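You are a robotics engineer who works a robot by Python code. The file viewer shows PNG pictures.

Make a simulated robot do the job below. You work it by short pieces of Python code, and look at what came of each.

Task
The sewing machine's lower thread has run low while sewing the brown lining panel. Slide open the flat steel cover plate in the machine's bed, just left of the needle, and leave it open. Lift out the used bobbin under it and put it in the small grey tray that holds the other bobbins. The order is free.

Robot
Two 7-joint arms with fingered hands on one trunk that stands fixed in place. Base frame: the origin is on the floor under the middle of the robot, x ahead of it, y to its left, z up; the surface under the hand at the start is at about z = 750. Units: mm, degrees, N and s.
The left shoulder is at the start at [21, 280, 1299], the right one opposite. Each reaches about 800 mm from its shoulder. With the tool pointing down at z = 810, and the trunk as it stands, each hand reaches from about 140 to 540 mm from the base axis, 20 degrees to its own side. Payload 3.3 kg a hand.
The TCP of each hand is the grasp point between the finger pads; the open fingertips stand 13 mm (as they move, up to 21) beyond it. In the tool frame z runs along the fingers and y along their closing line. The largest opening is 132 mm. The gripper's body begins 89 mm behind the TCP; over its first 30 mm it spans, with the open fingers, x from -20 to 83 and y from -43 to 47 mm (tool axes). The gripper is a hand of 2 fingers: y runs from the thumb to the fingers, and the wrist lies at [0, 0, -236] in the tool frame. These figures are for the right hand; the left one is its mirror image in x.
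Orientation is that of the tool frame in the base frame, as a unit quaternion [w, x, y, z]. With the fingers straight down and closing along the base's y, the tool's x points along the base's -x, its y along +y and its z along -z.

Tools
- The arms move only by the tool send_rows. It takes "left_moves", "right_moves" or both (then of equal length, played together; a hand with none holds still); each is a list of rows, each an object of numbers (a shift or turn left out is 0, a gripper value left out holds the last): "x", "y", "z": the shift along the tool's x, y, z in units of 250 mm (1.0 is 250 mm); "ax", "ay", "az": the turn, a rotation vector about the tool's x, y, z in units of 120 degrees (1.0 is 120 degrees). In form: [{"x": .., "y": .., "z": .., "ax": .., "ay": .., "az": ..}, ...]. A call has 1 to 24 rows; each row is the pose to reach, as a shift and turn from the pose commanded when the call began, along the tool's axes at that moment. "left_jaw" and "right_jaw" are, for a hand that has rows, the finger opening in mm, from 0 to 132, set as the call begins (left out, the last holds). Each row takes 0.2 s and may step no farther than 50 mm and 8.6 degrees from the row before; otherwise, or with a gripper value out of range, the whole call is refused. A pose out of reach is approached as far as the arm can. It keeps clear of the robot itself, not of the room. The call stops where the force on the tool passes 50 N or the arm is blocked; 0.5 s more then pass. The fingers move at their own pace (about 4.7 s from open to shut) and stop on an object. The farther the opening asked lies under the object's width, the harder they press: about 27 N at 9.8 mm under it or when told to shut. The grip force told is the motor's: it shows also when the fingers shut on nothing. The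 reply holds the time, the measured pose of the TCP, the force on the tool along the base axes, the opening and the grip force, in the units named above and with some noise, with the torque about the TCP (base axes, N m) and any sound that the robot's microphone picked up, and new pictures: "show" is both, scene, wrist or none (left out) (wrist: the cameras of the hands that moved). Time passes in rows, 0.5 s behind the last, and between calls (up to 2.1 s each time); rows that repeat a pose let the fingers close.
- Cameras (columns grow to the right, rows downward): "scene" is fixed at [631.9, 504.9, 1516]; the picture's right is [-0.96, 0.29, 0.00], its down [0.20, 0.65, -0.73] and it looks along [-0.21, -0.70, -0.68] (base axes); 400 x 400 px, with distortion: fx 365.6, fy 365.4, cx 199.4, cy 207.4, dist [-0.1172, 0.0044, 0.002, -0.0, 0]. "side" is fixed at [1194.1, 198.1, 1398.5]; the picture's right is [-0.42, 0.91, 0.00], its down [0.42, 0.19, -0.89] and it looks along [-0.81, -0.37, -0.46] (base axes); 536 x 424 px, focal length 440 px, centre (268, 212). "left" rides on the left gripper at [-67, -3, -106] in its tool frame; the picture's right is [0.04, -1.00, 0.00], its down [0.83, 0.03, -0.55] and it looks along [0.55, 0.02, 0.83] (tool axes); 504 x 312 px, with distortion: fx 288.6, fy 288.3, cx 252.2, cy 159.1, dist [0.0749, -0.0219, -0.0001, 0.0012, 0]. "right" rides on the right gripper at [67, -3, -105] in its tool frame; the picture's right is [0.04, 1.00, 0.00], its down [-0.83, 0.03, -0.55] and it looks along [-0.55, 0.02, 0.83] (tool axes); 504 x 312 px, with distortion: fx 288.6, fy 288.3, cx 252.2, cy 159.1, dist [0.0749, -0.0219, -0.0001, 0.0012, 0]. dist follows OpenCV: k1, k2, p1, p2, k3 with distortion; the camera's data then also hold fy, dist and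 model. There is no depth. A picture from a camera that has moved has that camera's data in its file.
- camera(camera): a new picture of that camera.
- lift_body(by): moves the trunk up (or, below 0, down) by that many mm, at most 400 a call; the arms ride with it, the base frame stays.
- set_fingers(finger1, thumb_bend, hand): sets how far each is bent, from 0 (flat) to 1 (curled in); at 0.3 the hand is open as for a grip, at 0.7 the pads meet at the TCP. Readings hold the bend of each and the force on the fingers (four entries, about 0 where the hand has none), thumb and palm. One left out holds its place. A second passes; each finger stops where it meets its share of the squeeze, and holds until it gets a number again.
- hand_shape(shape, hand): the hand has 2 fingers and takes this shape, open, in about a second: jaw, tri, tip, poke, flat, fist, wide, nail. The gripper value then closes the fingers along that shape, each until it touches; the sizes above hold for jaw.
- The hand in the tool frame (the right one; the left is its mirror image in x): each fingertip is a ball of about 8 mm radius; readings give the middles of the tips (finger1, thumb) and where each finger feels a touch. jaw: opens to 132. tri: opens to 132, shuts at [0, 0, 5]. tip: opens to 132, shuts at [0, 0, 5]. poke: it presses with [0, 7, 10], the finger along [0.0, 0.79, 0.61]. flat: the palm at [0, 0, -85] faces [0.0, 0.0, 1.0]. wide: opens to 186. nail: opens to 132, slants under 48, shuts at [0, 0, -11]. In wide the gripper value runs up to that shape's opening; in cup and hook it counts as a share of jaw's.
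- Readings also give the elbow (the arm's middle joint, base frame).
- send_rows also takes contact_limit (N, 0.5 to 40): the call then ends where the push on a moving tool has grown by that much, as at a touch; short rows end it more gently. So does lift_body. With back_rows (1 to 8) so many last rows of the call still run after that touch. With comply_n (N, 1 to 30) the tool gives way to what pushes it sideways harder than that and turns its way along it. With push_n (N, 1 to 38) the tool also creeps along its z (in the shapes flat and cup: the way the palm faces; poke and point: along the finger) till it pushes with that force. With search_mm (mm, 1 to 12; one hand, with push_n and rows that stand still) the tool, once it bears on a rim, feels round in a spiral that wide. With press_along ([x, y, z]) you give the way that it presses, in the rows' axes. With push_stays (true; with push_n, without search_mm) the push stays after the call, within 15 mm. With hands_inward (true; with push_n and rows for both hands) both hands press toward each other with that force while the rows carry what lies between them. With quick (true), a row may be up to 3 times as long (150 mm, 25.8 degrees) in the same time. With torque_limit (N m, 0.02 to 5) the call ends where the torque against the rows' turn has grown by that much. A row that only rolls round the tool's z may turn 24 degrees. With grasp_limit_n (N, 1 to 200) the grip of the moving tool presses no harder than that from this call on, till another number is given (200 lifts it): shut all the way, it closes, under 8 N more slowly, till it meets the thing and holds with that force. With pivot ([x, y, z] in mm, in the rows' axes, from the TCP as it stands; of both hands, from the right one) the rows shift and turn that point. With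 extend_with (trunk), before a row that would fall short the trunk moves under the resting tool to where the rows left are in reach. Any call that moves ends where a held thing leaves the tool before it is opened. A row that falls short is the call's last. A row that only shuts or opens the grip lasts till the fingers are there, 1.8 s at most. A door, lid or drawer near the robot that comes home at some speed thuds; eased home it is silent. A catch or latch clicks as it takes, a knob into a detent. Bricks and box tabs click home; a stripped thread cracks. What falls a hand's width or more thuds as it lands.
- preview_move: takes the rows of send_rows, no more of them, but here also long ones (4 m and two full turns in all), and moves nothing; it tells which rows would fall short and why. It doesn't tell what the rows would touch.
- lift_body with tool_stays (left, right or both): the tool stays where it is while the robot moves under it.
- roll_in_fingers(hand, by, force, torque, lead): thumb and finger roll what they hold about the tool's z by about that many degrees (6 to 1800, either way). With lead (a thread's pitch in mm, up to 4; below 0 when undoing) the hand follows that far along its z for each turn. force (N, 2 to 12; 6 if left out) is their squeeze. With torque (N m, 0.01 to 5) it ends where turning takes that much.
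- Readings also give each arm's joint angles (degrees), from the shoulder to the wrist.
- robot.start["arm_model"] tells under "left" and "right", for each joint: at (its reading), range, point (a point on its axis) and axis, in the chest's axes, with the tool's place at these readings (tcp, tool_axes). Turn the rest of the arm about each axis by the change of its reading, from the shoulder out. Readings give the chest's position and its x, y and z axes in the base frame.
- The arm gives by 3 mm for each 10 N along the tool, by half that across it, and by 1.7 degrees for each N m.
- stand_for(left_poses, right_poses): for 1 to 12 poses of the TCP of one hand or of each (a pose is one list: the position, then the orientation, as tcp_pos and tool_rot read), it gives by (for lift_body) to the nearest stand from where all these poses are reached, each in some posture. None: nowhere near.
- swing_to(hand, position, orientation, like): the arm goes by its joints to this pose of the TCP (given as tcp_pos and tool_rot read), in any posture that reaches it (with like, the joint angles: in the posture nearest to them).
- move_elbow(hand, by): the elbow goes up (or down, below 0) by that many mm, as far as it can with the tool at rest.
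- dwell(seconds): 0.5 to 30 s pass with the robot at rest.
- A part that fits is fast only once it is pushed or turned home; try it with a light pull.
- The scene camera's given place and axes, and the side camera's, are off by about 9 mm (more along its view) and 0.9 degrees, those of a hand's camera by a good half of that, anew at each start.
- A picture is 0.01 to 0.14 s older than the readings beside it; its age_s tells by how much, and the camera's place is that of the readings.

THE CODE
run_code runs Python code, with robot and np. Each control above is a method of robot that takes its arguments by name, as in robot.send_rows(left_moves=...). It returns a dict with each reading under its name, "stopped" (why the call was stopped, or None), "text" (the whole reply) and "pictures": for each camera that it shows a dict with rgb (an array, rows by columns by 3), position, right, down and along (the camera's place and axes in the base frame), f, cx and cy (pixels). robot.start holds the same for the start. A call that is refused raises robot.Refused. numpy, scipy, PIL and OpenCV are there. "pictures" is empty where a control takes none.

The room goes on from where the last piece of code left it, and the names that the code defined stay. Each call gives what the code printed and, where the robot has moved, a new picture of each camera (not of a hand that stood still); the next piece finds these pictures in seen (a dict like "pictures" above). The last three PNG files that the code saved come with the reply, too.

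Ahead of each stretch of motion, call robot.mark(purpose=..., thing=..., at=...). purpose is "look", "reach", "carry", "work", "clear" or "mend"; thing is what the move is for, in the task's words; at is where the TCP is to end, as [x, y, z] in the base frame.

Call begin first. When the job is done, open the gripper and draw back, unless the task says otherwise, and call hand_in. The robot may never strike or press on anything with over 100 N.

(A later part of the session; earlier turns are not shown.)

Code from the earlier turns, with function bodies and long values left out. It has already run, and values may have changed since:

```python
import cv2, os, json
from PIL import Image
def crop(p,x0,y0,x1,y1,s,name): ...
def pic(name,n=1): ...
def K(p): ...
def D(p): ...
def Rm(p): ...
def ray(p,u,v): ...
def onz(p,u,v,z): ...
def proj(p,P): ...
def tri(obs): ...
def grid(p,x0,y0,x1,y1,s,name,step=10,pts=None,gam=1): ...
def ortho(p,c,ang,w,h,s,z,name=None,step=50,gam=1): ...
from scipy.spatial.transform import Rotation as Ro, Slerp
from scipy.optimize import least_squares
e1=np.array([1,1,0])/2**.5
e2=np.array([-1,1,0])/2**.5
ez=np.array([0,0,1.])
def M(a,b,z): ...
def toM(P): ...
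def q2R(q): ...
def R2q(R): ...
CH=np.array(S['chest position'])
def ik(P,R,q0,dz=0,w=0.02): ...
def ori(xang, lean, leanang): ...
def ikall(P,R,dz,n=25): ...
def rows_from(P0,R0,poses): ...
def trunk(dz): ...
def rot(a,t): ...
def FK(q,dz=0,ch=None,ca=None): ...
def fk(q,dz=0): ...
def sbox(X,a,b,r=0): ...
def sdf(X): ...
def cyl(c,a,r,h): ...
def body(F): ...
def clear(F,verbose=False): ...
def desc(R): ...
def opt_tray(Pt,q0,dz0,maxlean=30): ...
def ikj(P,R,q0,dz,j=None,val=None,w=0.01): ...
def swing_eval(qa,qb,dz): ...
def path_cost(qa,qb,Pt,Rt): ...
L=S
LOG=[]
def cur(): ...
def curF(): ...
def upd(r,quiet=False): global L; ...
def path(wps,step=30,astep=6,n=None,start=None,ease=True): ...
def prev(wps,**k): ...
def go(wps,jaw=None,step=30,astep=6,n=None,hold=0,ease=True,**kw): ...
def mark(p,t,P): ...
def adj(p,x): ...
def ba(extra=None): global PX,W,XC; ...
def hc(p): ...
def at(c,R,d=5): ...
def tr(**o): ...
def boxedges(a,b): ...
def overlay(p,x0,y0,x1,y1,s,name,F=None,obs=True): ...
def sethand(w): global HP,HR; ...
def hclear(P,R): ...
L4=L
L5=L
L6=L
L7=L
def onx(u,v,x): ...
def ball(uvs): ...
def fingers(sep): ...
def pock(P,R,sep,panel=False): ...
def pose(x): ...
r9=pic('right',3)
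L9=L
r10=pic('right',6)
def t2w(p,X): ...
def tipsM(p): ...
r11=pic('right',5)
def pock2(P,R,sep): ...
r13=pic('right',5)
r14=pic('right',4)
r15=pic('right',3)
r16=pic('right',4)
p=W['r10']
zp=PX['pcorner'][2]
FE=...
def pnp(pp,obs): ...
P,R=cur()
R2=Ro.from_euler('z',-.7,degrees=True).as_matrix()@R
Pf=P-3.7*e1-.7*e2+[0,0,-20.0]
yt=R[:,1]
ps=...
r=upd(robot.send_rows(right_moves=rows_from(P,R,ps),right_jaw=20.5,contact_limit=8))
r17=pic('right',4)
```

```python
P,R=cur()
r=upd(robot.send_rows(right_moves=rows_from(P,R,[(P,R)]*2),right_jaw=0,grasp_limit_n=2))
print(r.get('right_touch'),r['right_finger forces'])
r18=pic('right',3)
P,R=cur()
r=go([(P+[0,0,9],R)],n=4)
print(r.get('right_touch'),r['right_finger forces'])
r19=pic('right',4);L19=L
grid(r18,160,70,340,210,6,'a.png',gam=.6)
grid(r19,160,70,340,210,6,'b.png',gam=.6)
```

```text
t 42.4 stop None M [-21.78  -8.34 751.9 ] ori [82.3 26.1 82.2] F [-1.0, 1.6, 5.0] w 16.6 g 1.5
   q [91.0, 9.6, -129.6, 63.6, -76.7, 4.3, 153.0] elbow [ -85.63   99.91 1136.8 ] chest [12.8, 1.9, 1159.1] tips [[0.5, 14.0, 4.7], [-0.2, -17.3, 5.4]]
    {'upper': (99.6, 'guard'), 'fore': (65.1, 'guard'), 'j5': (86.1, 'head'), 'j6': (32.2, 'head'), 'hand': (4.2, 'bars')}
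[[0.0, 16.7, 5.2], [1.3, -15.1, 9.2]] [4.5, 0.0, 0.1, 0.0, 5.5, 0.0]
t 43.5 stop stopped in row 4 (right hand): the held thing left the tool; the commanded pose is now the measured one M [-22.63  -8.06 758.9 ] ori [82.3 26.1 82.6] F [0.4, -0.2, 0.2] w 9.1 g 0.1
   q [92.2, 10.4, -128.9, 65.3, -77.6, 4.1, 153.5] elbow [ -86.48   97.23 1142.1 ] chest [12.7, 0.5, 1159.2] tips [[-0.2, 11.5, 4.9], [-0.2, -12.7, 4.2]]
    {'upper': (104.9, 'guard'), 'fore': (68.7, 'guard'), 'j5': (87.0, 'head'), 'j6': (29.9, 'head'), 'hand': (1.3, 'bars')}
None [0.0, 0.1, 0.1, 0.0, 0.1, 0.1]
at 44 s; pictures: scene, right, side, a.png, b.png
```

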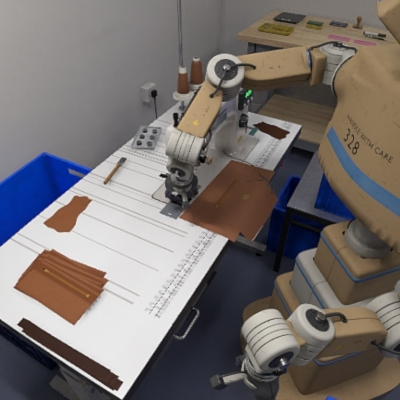

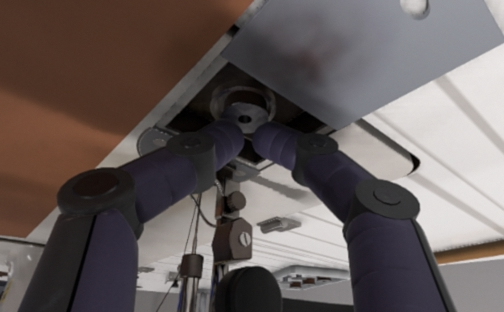

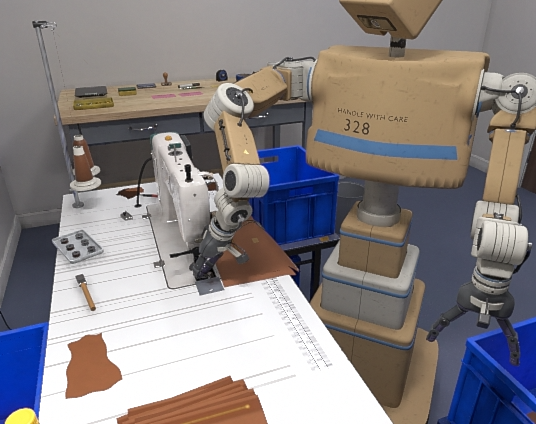

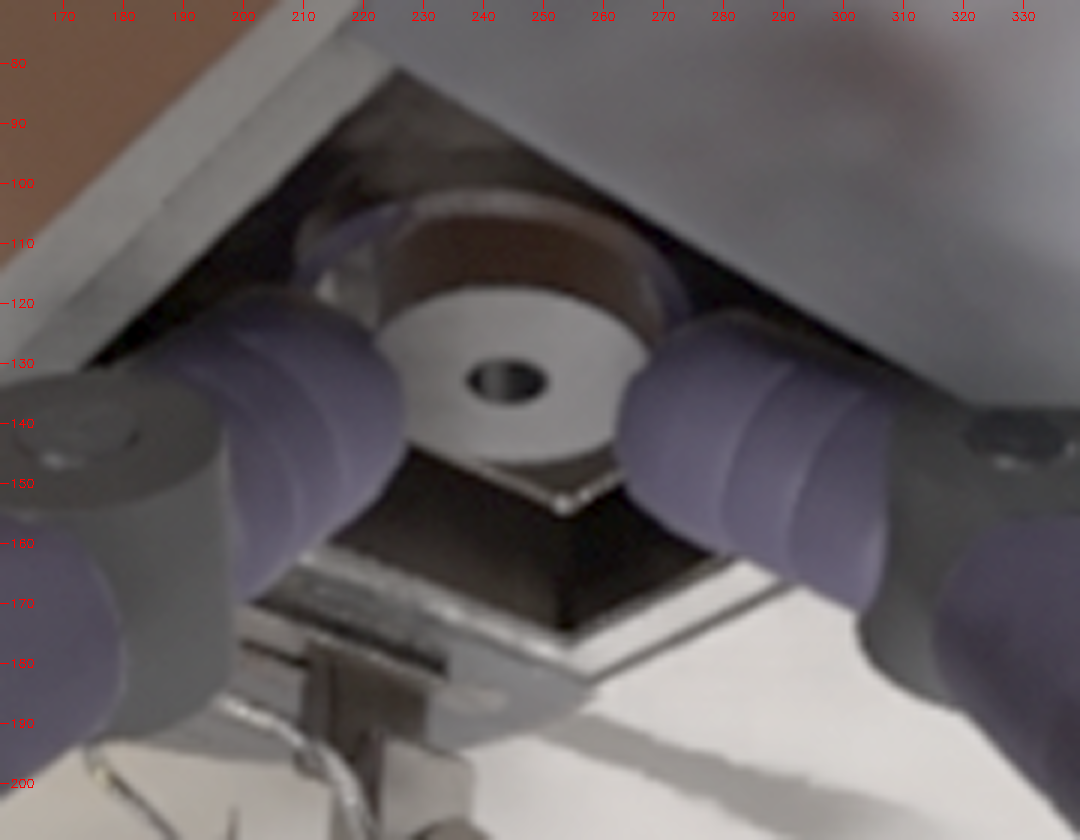

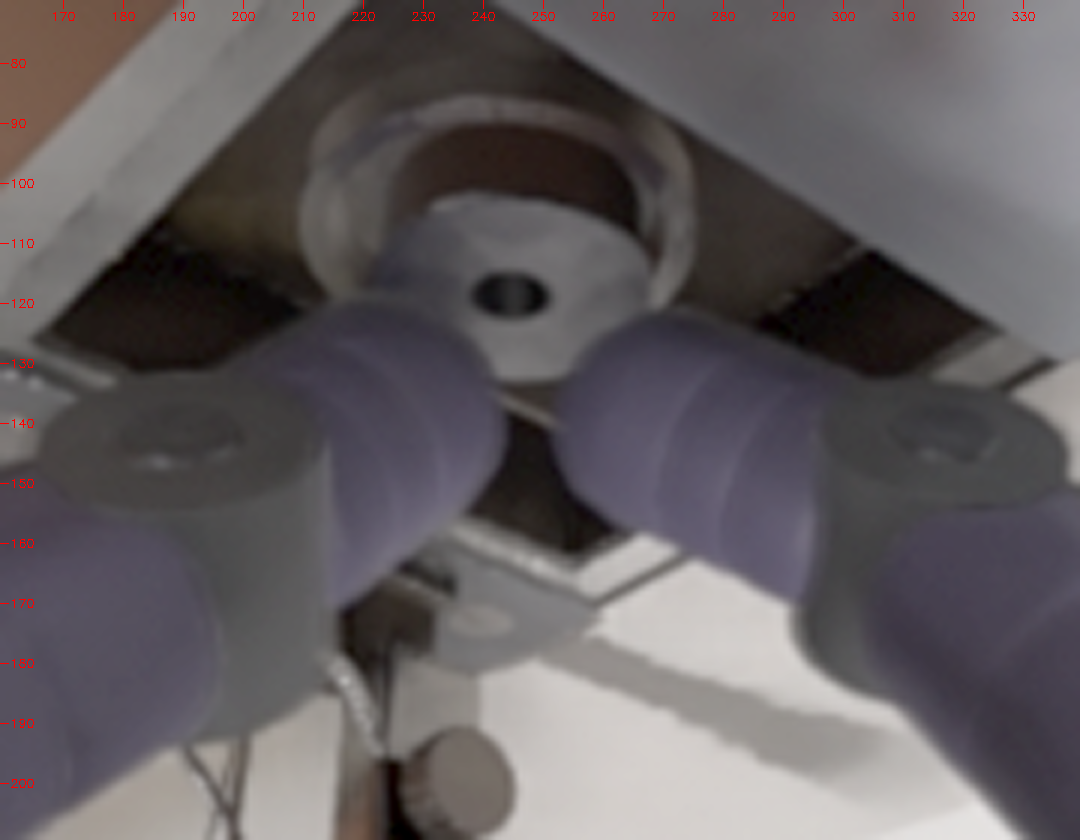

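```python
for k,l in (('r4',L4),('r5',L5),('r6',L6),('r7',L7)):
    v=W[k];print(k,toM(t2w(v,[0,0,0])),toM(l['right_tcp_pos']),[toM(t2w(v,t)) for t in l['right_fingertips']],l['right_wrist_force'],l['right_finger forces'],l.get('right_touch'))
v=hc(r9);print(toM(t2w(v,[0,0,0])),[toM(t2w(v,t)) for t in L9['right_fingertips']],toM(t2w(v,L9['right_touch'][0])))
i=len(LOG)
for nm,pp,obs,bob,l in [('r13',r13,dict(pc=(252,175.5),fc=(251.5,152),notch2=(424,32.5),rec=(254.5,181.3)),(245.2,130.7),LOG[-7]),
  ('r17',r17,dict(pc=(256,177.5),fc=(255,153.5),notch2=(421.5,27),rec=(258.7,183.3)),(244.2,133.1),LOG[-3]),
  ('r18',r18,dict(pc=(254.5,177.3),fc=(253.5,153.2),notch2=(420,27),rec=(257,183)),(244,132.9),LOG[-2]),
  ('r19',r19,dict(pc=(255.5,164),rec=(258.3,170),plin=(335.5,129.5)),(244.5,118.6),LOG[-1])]:
    v,s=pnp(pp,obs);B=onz(v,*bob,743.83);print(nm,np.abs(s.fun).max().round(1),'bob',toM(B),'tips',[toM(t2w(v,t)) for t in l['right_fingertips']],'tcp',toM(t2w(v,[0,0,0])),'touch',[toM(t2w(v,t)) for t in (l.get('right_touch') or []) if t])
v19=v
grid(r10,205,70,290,135,12,'a.png',gam=.45)
grid(r16,200,65,285,130,12,'b.png',gam=.45)
```

```text
r4 [ -3.47 -10.4  772.09] [ -2.9  -9.4 771.9] [array([  0.58, -16.95, 767.57]), array([ -9.61,  -9.37, 768.61])] [-0.4, 0.5, 0.2] [0.1, 0.0, 0.0, 0.1, 0.0, 0.0] None
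r5 [ -3.34 -11.59 766.4 ] [ -3.61 -11.24 766.4 ] [array([  0.04, -17.18, 762.47]), array([ -7.43, -10.94, 763.78])] [-0.5, -0.1, 0.6] [0.1, 0.0, 0.0, 0.0, 0.1, 0.0] None
r6 [ 42.68 -11.07 764.62] [ 41.51 -11.1  764.7 ] [array([ 46.03, -16.68, 760.71]), array([ 39.61, -10.71, 761.67])] [-0.6, 0.2, 7.0] [0.0, 0.0, 0.0, 0.0, 0.0, 0.0] None
r7 [ 52.   -11.1  765.24] [ 51.34 -12.16 765.3 ] [array([ 55.32, -16.73, 761.32]), array([ 48.92, -10.74, 762.3 ])] [0.5, 0.6, 2.8] [0.0, 0.0, 0.1, 0.0, 0.0, 0.1] None
[-10.61  70.85 766.2 ] [array([  1.62,  54.5 , 761.79]), array([-25.55,  85.48, 761.12])] [  1.43  56.84 751.46]
r13 1.0 bob [-23.75  -6.55 743.83] tips [array([-15.2 , -17.67, 747.5 ]), array([-34.08,   5.27, 747.82])] tcp [-21.52  -6.11 752.09] touch [array([-15.94, -13.17, 744.35]), array([-30.45,   1.53, 744.43])]
r17 1.0 bob [-24.5   -6.03 743.83] tips [array([-14.96, -18.76, 746.01]), array([-35.26,   7.76, 745.95])] tcp [-21.97  -5.98 750.81] touch [array([ -7.56, -28.34, 749.02]), array([-34.32,   6.33, 739.78])]
r18 1.4 bob [-24.04  -6.53 743.83] tips [array([-14.52, -18.89, 746.14]), array([-34.39,   5.31, 745.86])] tcp [-21.79  -6.82 750.6 ] touch [array([-13.4 , -21.44, 745.91]), array([-33.31,   3.37, 741.78])]
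r19 0.5 bob [-24.6   -6.71 743.83] tips [array([-17.29, -17.65, 754.05]), array([-31.76,   1.75, 754.72])] tcp [-22.43  -7.11 758.39] touch []
at 44 s; pictures: a.png, b.png
```

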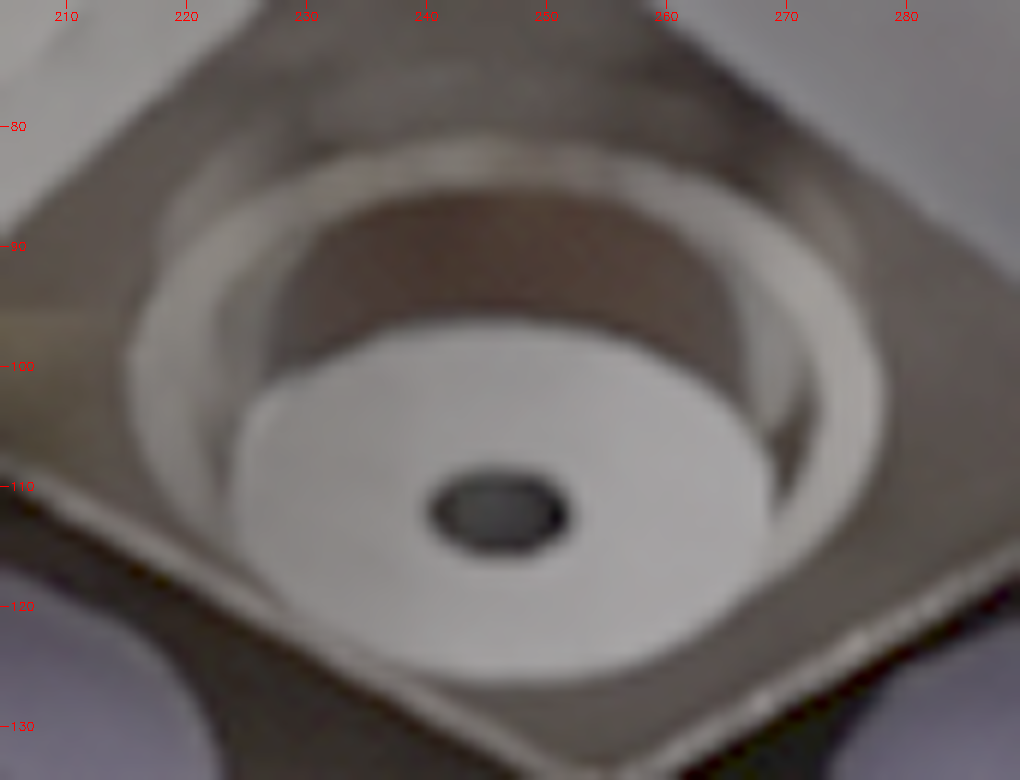

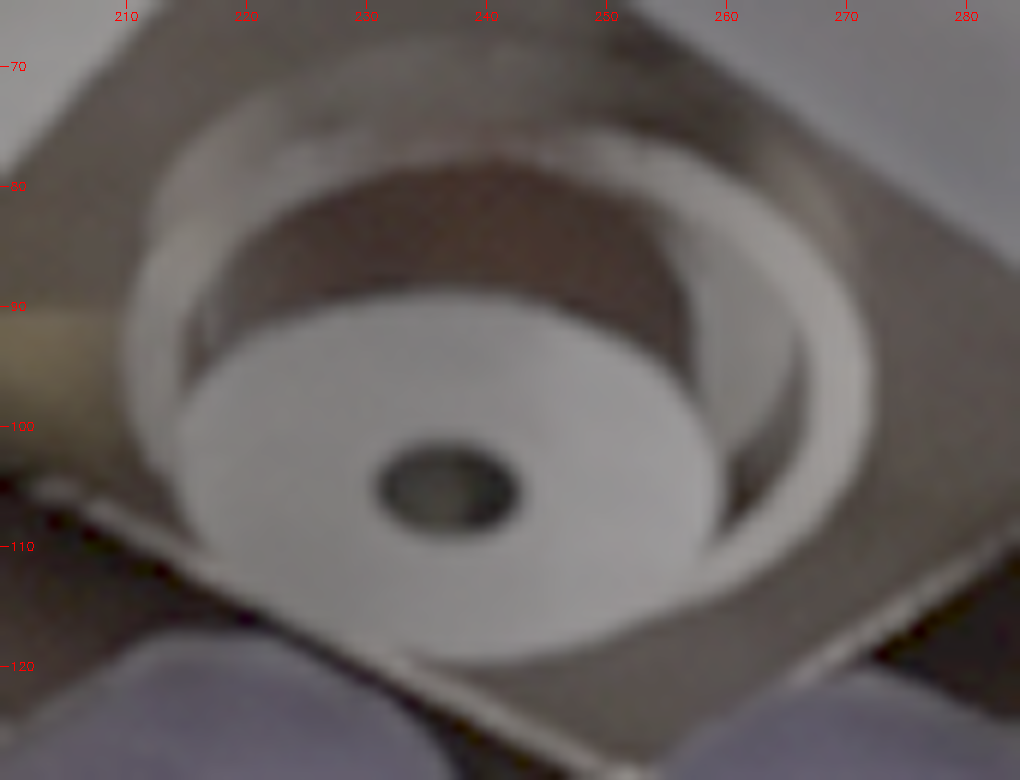

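```python
P,R=cur();d=.7*e1+2.4*e2
mark('mend','used bobbin',P+d+[0,0,-3.4])
ps=[(P+d*.5,R),(P+d,R),(P+d+[0,0,-1.7],R),(P+d+[0,0,-3.4],R)]
r=upd(robot.send_rows(right_moves=rows_from(P,R,ps),right_jaw=16,contact_limit=4))
print(r.get('right_touch'),r['right_finger forces'])
r20=pic('right',4);L20=L;print(tipsM(r20))
grid(r20,160,70,340,210,6,'a.png',gam=.6)
```

```text
t 44.9 stop None M [-21.99  -6.01 756.6 ] ori [82.3 26.1 82.6] F [-0.2, -0.7, -0.6] w 16.1 g 0.2
   q [91.8, 10.1, -128.9, 65.1, -77.6, 4.0, 153.7] elbow [ -89.1    98.85 1138.9 ] chest [12.7, 0.5, 1159.2] tips [[0.2, 15.9, 4.1], [0.2, -16.4, 4.9]]
    {'upper': (103.1, 'guard'), 'fore': (67.7, 'guard'), 'j5': (87.2, 'head'), 'j6': (31.4, 'head'), 'hand': (2.7, 'bars')}
None [0.1, 0.0, 0.0, 0.1, 0.0, 0.1]
[array([-14.19, -18.4 , 752.14]), array([-34.09,   7.04, 751.44])]
at 45 s; pictures: scene, right, side, a.png
```

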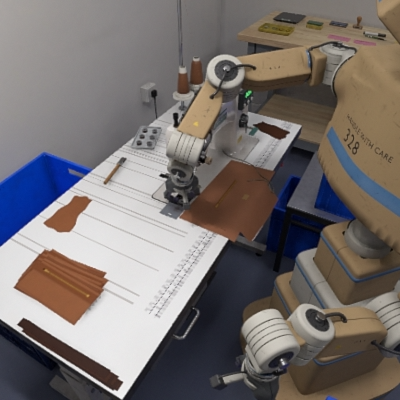

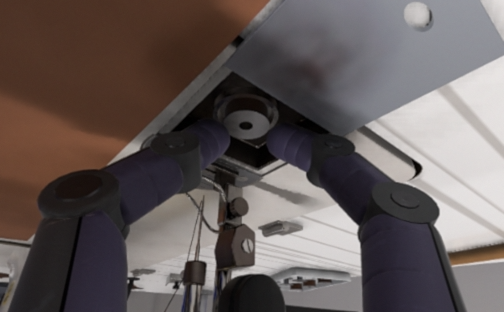

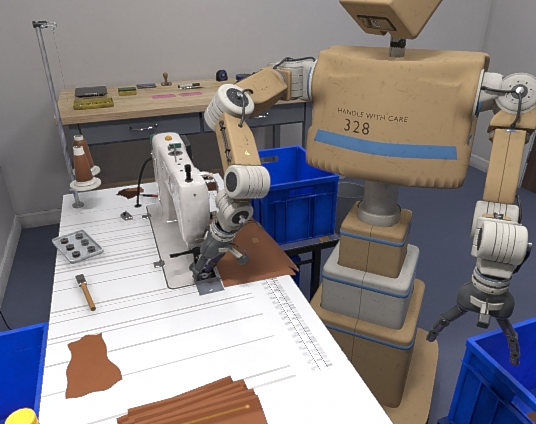

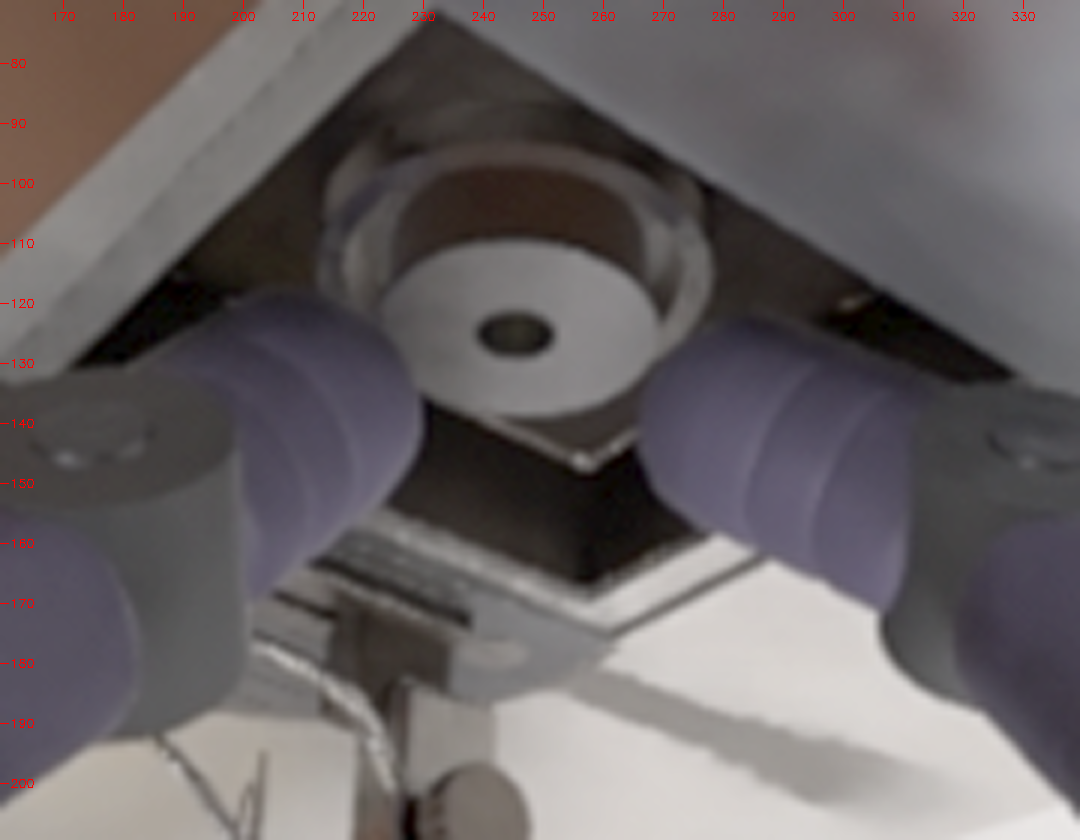

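```python
v,s=pnp(r20,dict(pc=(258,169.7),fc=(256.7,146.2),notch2=(418,15.5),rec=(260.7,175.7)))
tp=[toM(t2w(v,t)) for t in L['right_fingertips']];print(np.abs(s.fun).max(),toM(onz(v,245.4,125,743.83)),tp)
c=np.mean(tp,0);dM=np.array([-24.4,-4.9,750.6])-c;print(dM)
P,R=cur();P2=P+dM[0]*e1+dM[1]*e2+dM[2]*ez
r=upd(robot.send_rows(right_moves=rows_from(P,R,[(P2,R)]),contact_limit=4))
P,R=cur()
r=upd(robot.send_rows(right_moves=rows_from(P,R,[(P,R)]*3),right_jaw=0,grasp_limit_n=5))
print(r.get('right_touch'),r['right_finger forces'],r.get('right_mean force'))
r21=pic('right',4);L21=L;print(tipsM(r21))
grid(r21,160,70,340,210,6,'a.png',gam=.6)
```

```text
0.5125073575177339 [-25.    -5.88 743.83] [array([-13.72, -18.66, 752.05]), array([-33.62,   6.78, 751.34])]
[-0.73  1.04 -1.09]
t 45.5 stop None M [-22.77  -3.82 754.6 ] ori [82.3 26.1 82.6] F [0.6, 0.0, 0.1] w 16.2 g 0.1
   q [91.5, 10.1, -128.8, 65.2, -77.5, 3.8, 153.9] elbow [ -90.09   99.28 1138.5 ] chest [12.7, 0.5, 1159.2] tips [[0.2, 15.9, 4.1], [0.2, -16.4, 4.9]]
    {'upper': (101.7, 'guard'), 'fore': (66.3, 'guard'), 'j5': (86.4, 'head'), 'j6': (31.7, 'head'), 'hand': (3.7, 'bars')}
t 46.6 stop None M [-21.    -3.75 755.3 ] ori [82.3 26.1 82.4] F [0.7, -0.8, 2.9] w 11.4 g 4.8
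   q [91.7, 10.1, -128.8, 65.1, -77.6, 3.9, 153.8] elbow [ -90.09   99.28 1138.5 ] chest [12.5, 0.6, 1159.2] tips [[-0.2, 10.1, 4.0], [-0.8, -10.1, 2.3]]
    {'upper': (102.8, 'guard'), 'fore': (67.5, 'guard'), 'j5': (87.1, 'head'), 'j6': (31.6, 'head'), 'hand': (3.3, 'bars')}
[[2.0, 7.7, 11.8], [2.5, -10.8, 11.8]] [2.7, 0.0, 0.1, 0.0, 4.0, 0.0] [0.24, -0.13, 1.63]
[array([-17.45, -13.85, 752.02]), array([-29.57,   2.31, 753.8 ])]
at 47 s; pictures: scene, right, side, a.png
```

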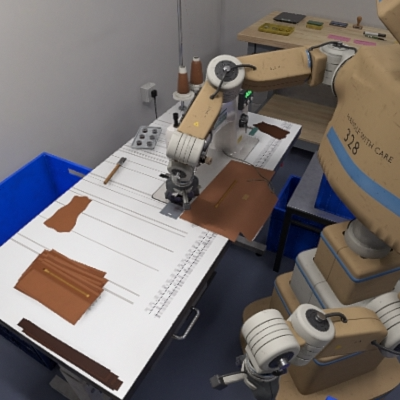

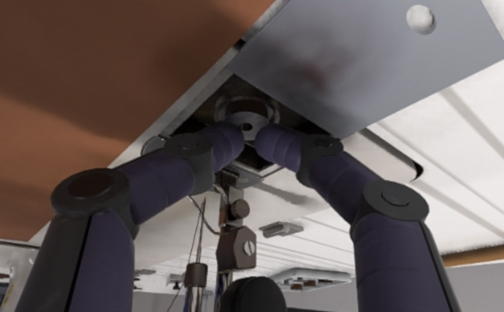

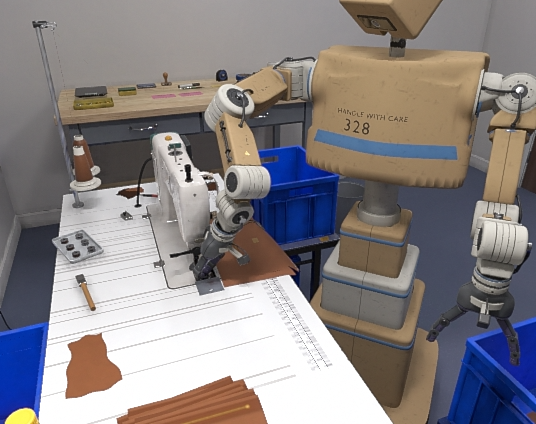

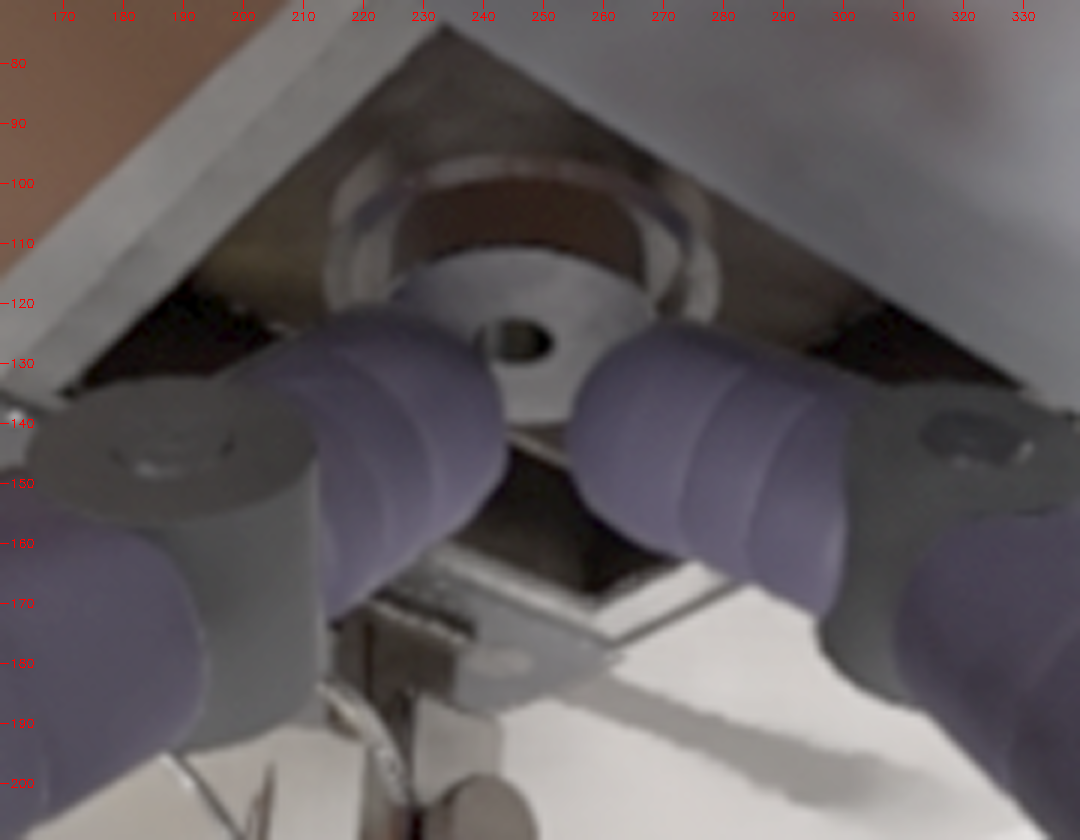

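```python
P,R=cur()
r=go([(P+[0,0,13],R)],n=5)
print(r.get('right_touch'),r['right_finger forces'])
r22=pic('right',4);L22=L
grid(r22,160,70,340,210,6,'a.png',gam=.6)
```

```text
t 47.8 stop None M [-22.7  -4.6 768.1] ori [82.4 26.  82.3] F [-0.7, 1.1, 0.0] w 9.5 g 2.2
   q [93.3, 11.0, -127.8, 67.3, -79.0, 3.9, 154.3] elbow [ -90.93   93.62 1145.4 ] chest [12.6, 0.5, 1159.2] tips [[-0.2, 10.1, 4.0], [-0.1, -11.2, 4.4]]
    {'upper': (110.4, 'guard'), 'fore': (74.6, 'guard'), 'j5': (91.7, 'head'), 'j6': (31.3, 'head'), 'hand': (3.3, 'bars')}
[[3.0, 7.8, 12.4], [2.8, -10.7, 13.1]] [0.6, 0.0, 0.0, 0.0, 0.6, 0.1]
at 48 s; pictures: scene, right, side, a.png
```

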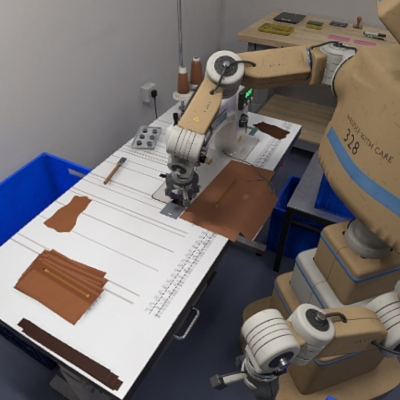

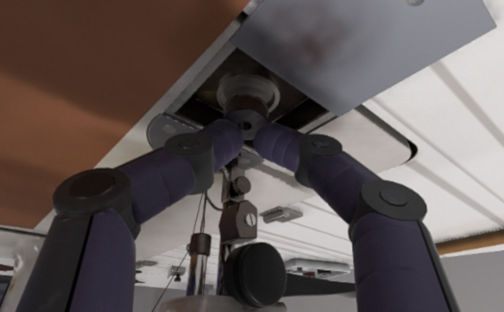

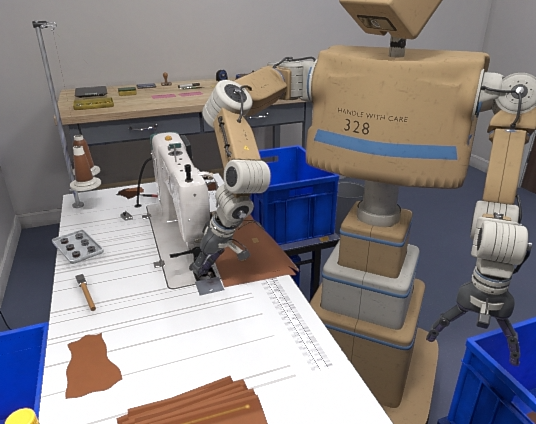

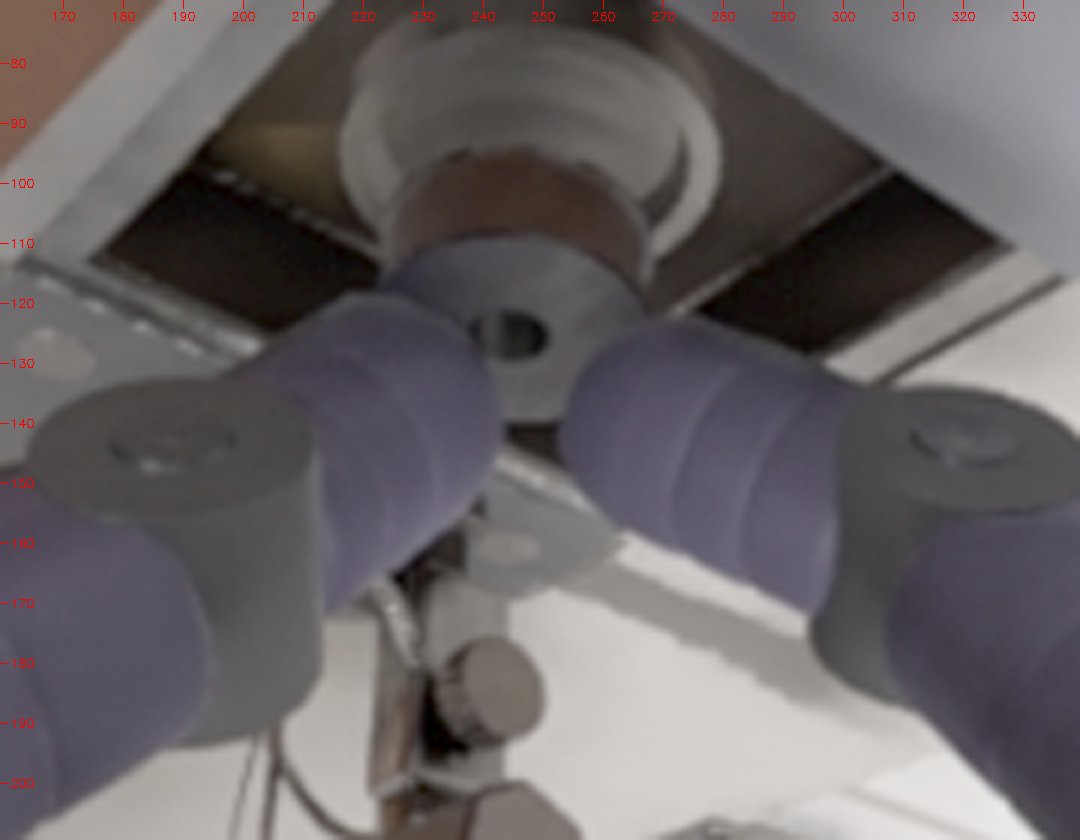

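```python
sethand(8)
vv=hc(r22);Bw=onz(vv,244.3,125.4,toM(t2w(vv,[0,0,0]))[2]-11.7);P,R=cur();BT=R.T@(Bw-t2w(vv,[0,0,0]));print('bobbin top in tool',BT)
def trunk(dz): return np.array([np.interp(-dz,[0,140,200,300],[0,6,11,22]),0,dz])
_FK=FK
def FK(q,dz=0,ch=None,ca=None):
    if ch is None:
        ch=CH+trunk(dz)+[0,1.5,0];ca=Ro.from_euler('y',np.interp(-dz,[0,140,200],[.0105,.0403,.055])).as_matrix()
    return _FK(q,0,ch,ca)
print(FK(np.array(L['right_joint angles']),-139)[0],P)
for k in ('b1','b2','b3','b4','b5','b6'): print(k,toM(PX[k]))
for k,o in dict(A=dict(sc=(140,125.5),sd=(51.5,238.5)),B=dict(sc=(161,127),sd=(82,229.5)),C=dict(sc=(153.5,147.5),sd=(103.5,249.5),r0=(103,123)),D=dict(sc=(130.5,146),sd=(71,261))).items(): print(k,tr(**o))
Pt=M(-247,-296,773)
for dz in (-120,-139,-170):
  for lean in (22,26,30):
    for la in (137,143):
      Rt=ori(la,lean,la);out=[]
      for j3 in (-145,-110,-70,-30,0):
        best=None
        for sd in ([80,45,j3,30,-40,20,40],[60,45,j3,30,-30,-30,0],[55,40,j3,20,0,-50,-60]):
            q,e=ikj(Pt,Rt,np.array(sd,float),dz,2,j3)
            if best is None or e+abs(q[2]-j3)<best[0]: best=(e+abs(q[2]-j3),q,e)
        out.append((j3,int(best[1][3]),round(best[2]),int(clear(FK(best[1],dz)).min())))
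      print(dz,lean,la,out)
```

```text
bobbin top in tool [ 2.66 -1.61 11.72]
[ 434.25 -335.07  770.99] [ 437.2 -336.3  768.1]
b1 [-303.45 -338.75  761.87]
b2 [-262.85 -323.39  761.63]
b3 [-219.87 -306.78  761.85]
b4 [-316.19 -300.41  762.22]
b5 [-273.57 -284.46  762.8 ]
b6 [-232.7  -268.79  761.29]
A (array([-321.19, -371.94,  761.82]), np.float64(0.1))
B (array([-353.47, -292.89,  758.33]), np.float64(0.1))
C (array([-211.69, -235.86,  761.35]), np.float64(0.6))
D (array([-184.13, -317.87,  759.97]), np.float64(0.0))
-120 22 137 [(-145, 10, 5, 11), (-110, 11, 8, 11), (-70, 12, 18, 34), (-30, 4, 8, 20), (0, 7, 4, 12)]
-120 22 143 [(-145, 10, 5, 12), (-110, 11, 8, 17), (-70, 13, 16, 34), (-30, 3, 8, 19), (0, 6, 4, 11)]
-120 26 137 [(-145, 26, 0, 29), (-110, 12, 3, 16), (-70, 11, 8, 33), (-30, 4, 3, 23), (0, 18, 0, -2)]
-120 26 143 [(-145, 27, 0, 32), (-110, 12, 3, 23), (-70, 12, 9, 33), (-30, 4, 4, 21), (0, 12, 0, 5)]
-120 30 137 [(-145, 38, 0, 37), (-110, 31, 0, 33), (-70, 22, 0, 25), (-30, 25, 0, 6), (0, 32, 0, -21)]
-120 30 143 [(-145, 39, 0, 35), (-110, 32, 0, 31), (-70, 21, 0, 24), (-30, 22, 0, 9), (0, 29, 0, -13)]
-139 22 137 [(-145, 10, 2, 7), (-110, 12, 7, 11), (-70, 10, 16, 34), (-30, 2, 5, 21), (0, 4, 1, 14)]
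-139 22 143 [(-145, 10, 1, 9), (-110, 12, 6, 16), (-70, 13, 15, 34), (-30, 2, 6, 20), (0, 4, 2, 13)]
-139 26 137 [(-145, 33, 0, 37), (-110, 13, 1, 18), (-70, 10, 5, 30), (-30, 4, 0, 23), (0, 25, 0, -13)]
-139 26 143 [(-145, 33, 0, 37), (-110, 13, 1, 25), (-70, 11, 5, 30), (-30, 4, 2, 22), (0, 21, 0, -8)]
-139 30 137 [(-145, 43, 0, 39), (-110, 37, 0, 32), (-70, 31, 0, 20), (-30, 31, 0, 0), (0, 37, 0, -24)]
-139 30 143 [(-145, 44, 0, 36), (-110, 38, 0, 31), (-70, 30, 0, 20), (-30, 29, 0, 3), (0, 34, 0, -15)]
-170 22 137 [(-145, 24, 0, 23), (-110, 13, 5, 12), (-70, 8, 11, 28), (-30, 2, 2, 20), (0, 18, 0, -10)]
-170 22 143 [(-145, 26, 0, 29), (-110, 13, 4, 18), (-70, 10, 11, 28), (-30, 2, 3, 19), (0, 14, 0, -4)]
-170 26 137 [(-145, 40, 0, 40), (-110, 29, 0, 31), (-70, 13, 0, 24), (-30, 22, 0, 2), (0, 31, 0, -25)]
-170 26 143 [(-145, 41, 0, 38), (-110, 30, 0, 30), (-70, 10, 0, 25), (-30, 19, 0, 5), (0, 29, 0, -18)]
-170 30 137 [(-145, 50, 0, 37), (-110, 44, 0, 28), (-70, 39, 0, 13), (-30, 38, 0, -5), (0, 42, 0, -36)]
-170 30 143 [(-145, 50, 0, 35), (-110, 45, 0, 27), (-70, 39, 0, 15), (-30, 37, 0, -1), (0, 40, 0, -31)]
at 48 s; pictures: none, as the robot has not moved
```

```python
def sim(ps,q,dz=-139,pull=None):
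    out=[]
    for P,R in ps:
        q_=q.copy()
        if pull is not None: q_[2]+=pull
        q,e=ikj(P,R,q_,dz,w=0.02);c=clear(FK(q,dz),True);k=min(c,key=lambda k:c[k][0])
        out.append((toM(P).round().astype(int).tolist(),q.round().astype(int).tolist(),round(e,1),k,c[k]))
    return out
P,R=cur()
WP=[(M(-10,-4,783),ori(84,26,84)),(M(38,-18,790),ori(98,26,98)),(M(62,-90,825),ori(122,26,122)),(M(20,-190,860),ori(150,26,150)),(M(-100,-255,865),ori(152,27,152)),(M(-205,-283,845),ori(144,28,144)),(M(-247,-292,810),ori(141,28,141)),(M(-247,-292,774),ori(141,28,141))]
ps=path(WP,step=25)
for o in sim(ps,np.array(L['right_joint angles'])): print(o)
print(robot.preview_move(right_moves=rows_from(P,R,path(WP,n=24)))['text'])
```

```text
([-17, -4, 777], [94, 10, -128, 65, -79, 5, 152], np.float64(0.0), 'hand', (7.4, 'head'))
([-3, -5, 785], [95, 8, -129, 64, -79, 6, 149], np.float64(0.0), 'hand', (8.8, 'head'))
([19, -9, 787], [95, 5, -130, 60, -77, 7, 144], np.float64(0.0), 'hand', (17.6, 'head'))
([37, -17, 790], [95, 2, -132, 56, -75, 8, 137], np.float64(0.0), 'hand', (26.5, 'head'))
([48, -32, 796], [96, 2, -134, 55, -72, 8, 131], np.float64(0.0), 'hand', (31.4, 'head'))
([56, -49, 804], [97, 3, -136, 55, -70, 8, 125], np.float64(0.0), 'hand', (35.1, 'head'))
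([60, -68, 814], [99, 5, -137, 55, -66, 9, 118], np.float64(0.0), 'hand', (36.1, 'head'))
([62, -86, 823], [101, 7, -139, 56, -63, 8, 112], np.float64(0.0), 'hand', (36.4, 'head'))
([61, -104, 832], [103, 10, -140, 58, -59, 8, 106], np.float64(0.0), 'hand', (34.5, 'head'))
([55, -126, 841], [105, 13, -142, 59, -55, 8, 99], np.float64(0.0), 'hand', (32.7, 'head'))
([47, -148, 849], [106, 16, -144, 60, -51, 9, 91], np.float64(0.0), 'j6', (22.2, 'knob'))
([35, -170, 856], [108, 20, -146, 60, -46, 11, 84], np.float64(0.0), 'hand', (15.9, 'head'))
([21, -189, 860], [108, 24, -147, 60, -42, 11, 75], np.float64(0.0), 'hand', (17.5, 'head'))
([4, -203, 861], [108, 27, -147, 59, -41, 12, 71], np.float64(0.0), 'hand', (31.3, 'head'))
([-15, -216, 863], [109, 30, -147, 59, -41, 12, 68], np.float64(0.0), 'hand', (44.2, 'head'))
([-37, -228, 864], [109, 34, -147, 59, -40, 12, 64], np.float64(0.0), 'hand', (55.7, 'head'))
([-60, -238, 864], [110, 37, -147, 59, -39, 12, 61], np.float64(0.0), 'hand', (66.2, 'head'))
([-83, -248, 865], [110, 40, -147, 59, -39, 12, 57], np.float64(0.0), 'hand', (72.0, 'arm'))
([-105, -257, 865], [110, 43, -147, 59, -38, 12, 54], np.float64(0.0), 'hand', (80.7, 'arm'))
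([-128, -265, 863], [110, 46, -147, 58, -38, 12, 53], np.float64(0.0), 'j5', (78.5, 'pin'))
([-151, -271, 860], [110, 48, -147, 57, -38, 12, 52], np.float64(0.0), 'j5', (75.3, 'pin'))
([-175, -276, 854], [110, 51, -147, 57, -37, 11, 51], np.float64(0.0), 'j5', (74.1, 'pin'))
([-197, -281, 848], [109, 53, -147, 56, -36, 11, 51], np.float64(0.0), 'j5', (75.2, 'pin'))
([-219, -286, 839], [107, 54, -147, 54, -35, 12, 50], np.float64(0.0), 'j5', (78.1, 'pin'))
([-241, -291, 823], [103, 55, -147, 51, -32, 13, 50], np.float64(0.0), 'fore', (79.4, 'pin'))
([-247, -292, 804], [98, 55, -146, 48, -29, 14, 52], np.float64(0.0), 'fore', (65.5, 'green'))
([-247, -292, 785], [94, 54, -145, 45, -26, 14, 53], np.float64(0.0), 'fore', (49.8, 'green'))
([-247, -292, 774], [91, 53, -144, 43, -25, 15, 54], np.float64(0.0), 'fore', (41.0, 'green'))
every row is in reach
right fingertips at the last pose, as now bent (base frame): [[489.0, -691.0, 770.0], [476.0, -707.0, 770.0]]
at 48 s; pictures: scene, side
```

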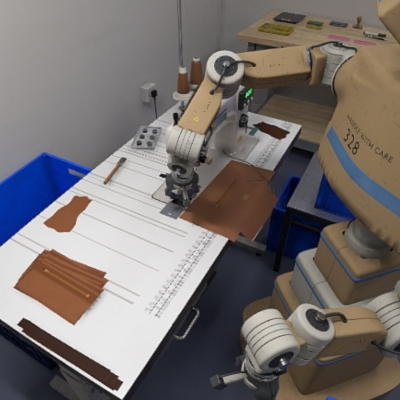

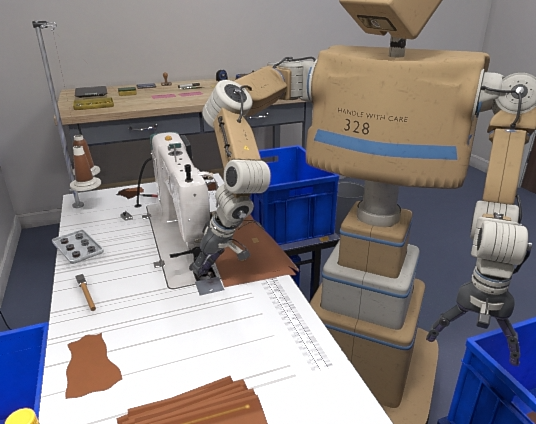

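```python
mark('carry','used bobbin',M(-247,-294,774))
r=go([(M(-12,-4,779),ori(84,26,84)),(M(25,-10,781),ori(93,26,93)),(M(52,-34,782),ori(104,26,104))],n=11)
print(r.get('right_touch'),r['right_finger forces'])
r23=pic('right',4);L23=L
grid(r23,160,70,340,210,6,'a.png',gam=.6)
grid(pic('side',6),165,255,235,310,12,'b.png')
```

```text
t 50.5 stop None M [ 53.46 -34.51 780.7 ] ori [104.1  26.  104.1] F [0.0, 0.6, -0.2] w 9.5 g 2.7
   q [93.9, 1.6, -133.4, 52.9, -72.1, 6.5, 130.0] elbow [ -57.42  125.3  1150.8 ] chest [12.8, 0.8, 1159.2] tips [[-0.2, 10.1, 4.0], [-0.1, -11.2, 4.4]]
    {'upper': (120.4, 'guard'), 'fore': (103.6, 'guard'), 'j5': (130.6, 'head'), 'j6': (73.0, 'head'), 'hand': (33.9, 'head')}
[[3.9, 8.0, 12.1], [2.7, -11.3, 12.7]] [0.5, 0.0, 0.0, 0.0, 0.6, 0.1]
at 50 s; pictures: scene, right, side, a.png, b.png
```

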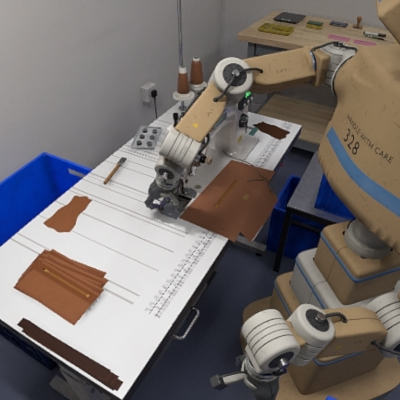

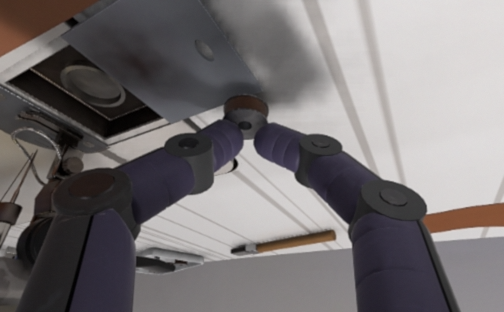

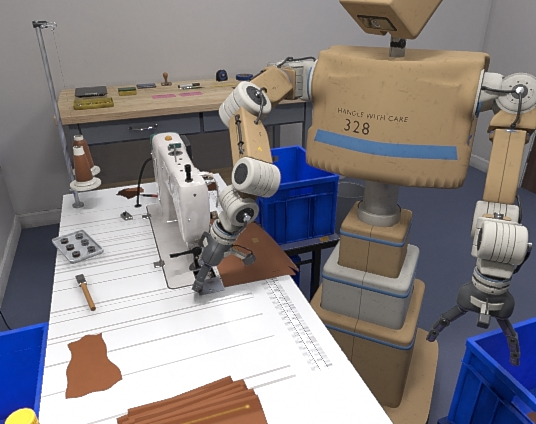

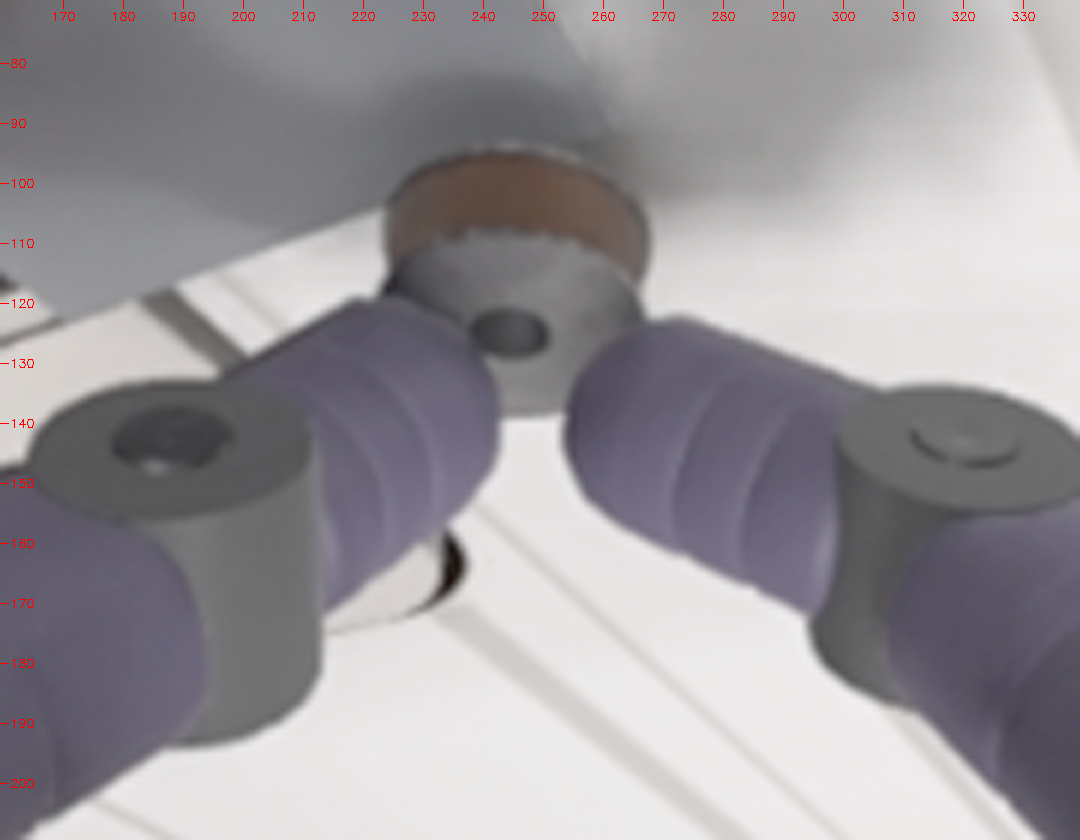

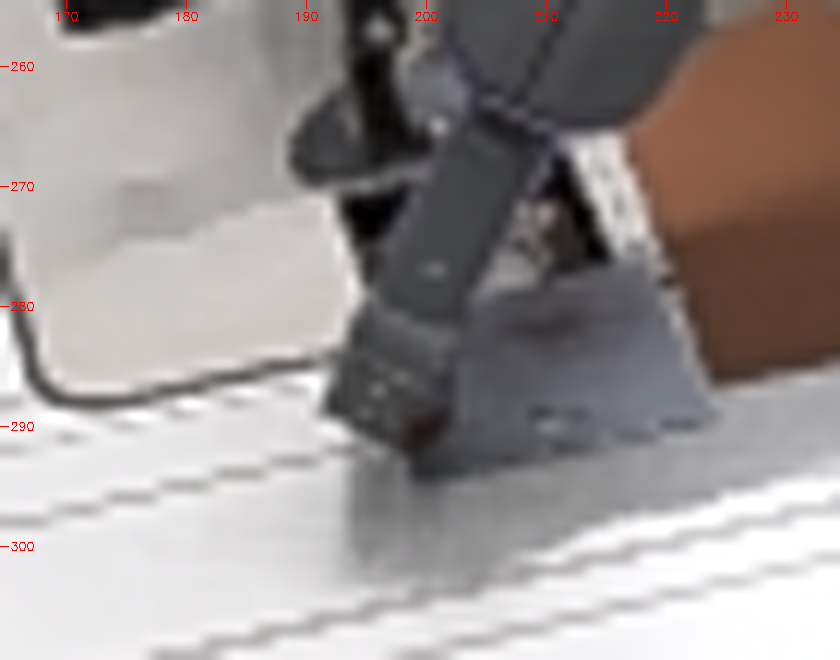

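```python
r23b=pic('right',8)
def strip(ps,name):
    out=[]
    for p in ps:
        im=p['rgb'][85:150,212:280].astype(float);im=im/np.median(im[45:60,5:25].mean(-1))*70
        c=cv2.resize((255*np.clip(im/255,0,1)**.6).astype(np.uint8),None,fx=7,fy=7,interpolation=cv2.INTER_CUBIC).copy()
        for v in (94,108,125,139): 
            for x in range(0,c.shape[1],12): c[int((v-85+.5)*7),x:x+3]=(255,0,0)
        out.append(c)
    if len(out)%2: out.append(out[0]*0)
    Image.fromarray(np.vstack([np.hstack(out[i:i+2]) for i in range(0,len(out),2)])).save(name)
strip([r21,r22,r23,r23b],'a.png')
def prof(p,u0,u1,v0,v1):
    g=p['rgb'][v0:v1,u0:u1].astype(float).mean((1,2));return g.round().astype(int)
for p in (r22,r23,r23b): print(prof(p,243,248,118,133),prof(p,246,251,135,144))
for p in (r22,r23,r23b):
    g=p['rgb'][90:113,240:250].astype(float);c=(g[...,0]-g[...,2]).mean(1);c=np.clip(c/c.max()-.4,0,None);print((c*np.arange(90,113)).sum()/c.sum())
```

```text
[38 39 37 28 14  8  9 10 11 12 12 18 34 46 46] [46 48 50 52 50 22  6  8  9]
[76 76 73 54 38 38 38 37 35 33 33 47 75 88 87] [ 88  92  93  91 132 208 217 213 213]
[77 78 75 55 39 38 39 38 36 34 33 48 77 89 89] [ 90  94  94  93 135 211 220 216 216]
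101.47155361050329
101.52962692026333
101.520947702976
at 50 s; pictures: a.png
```

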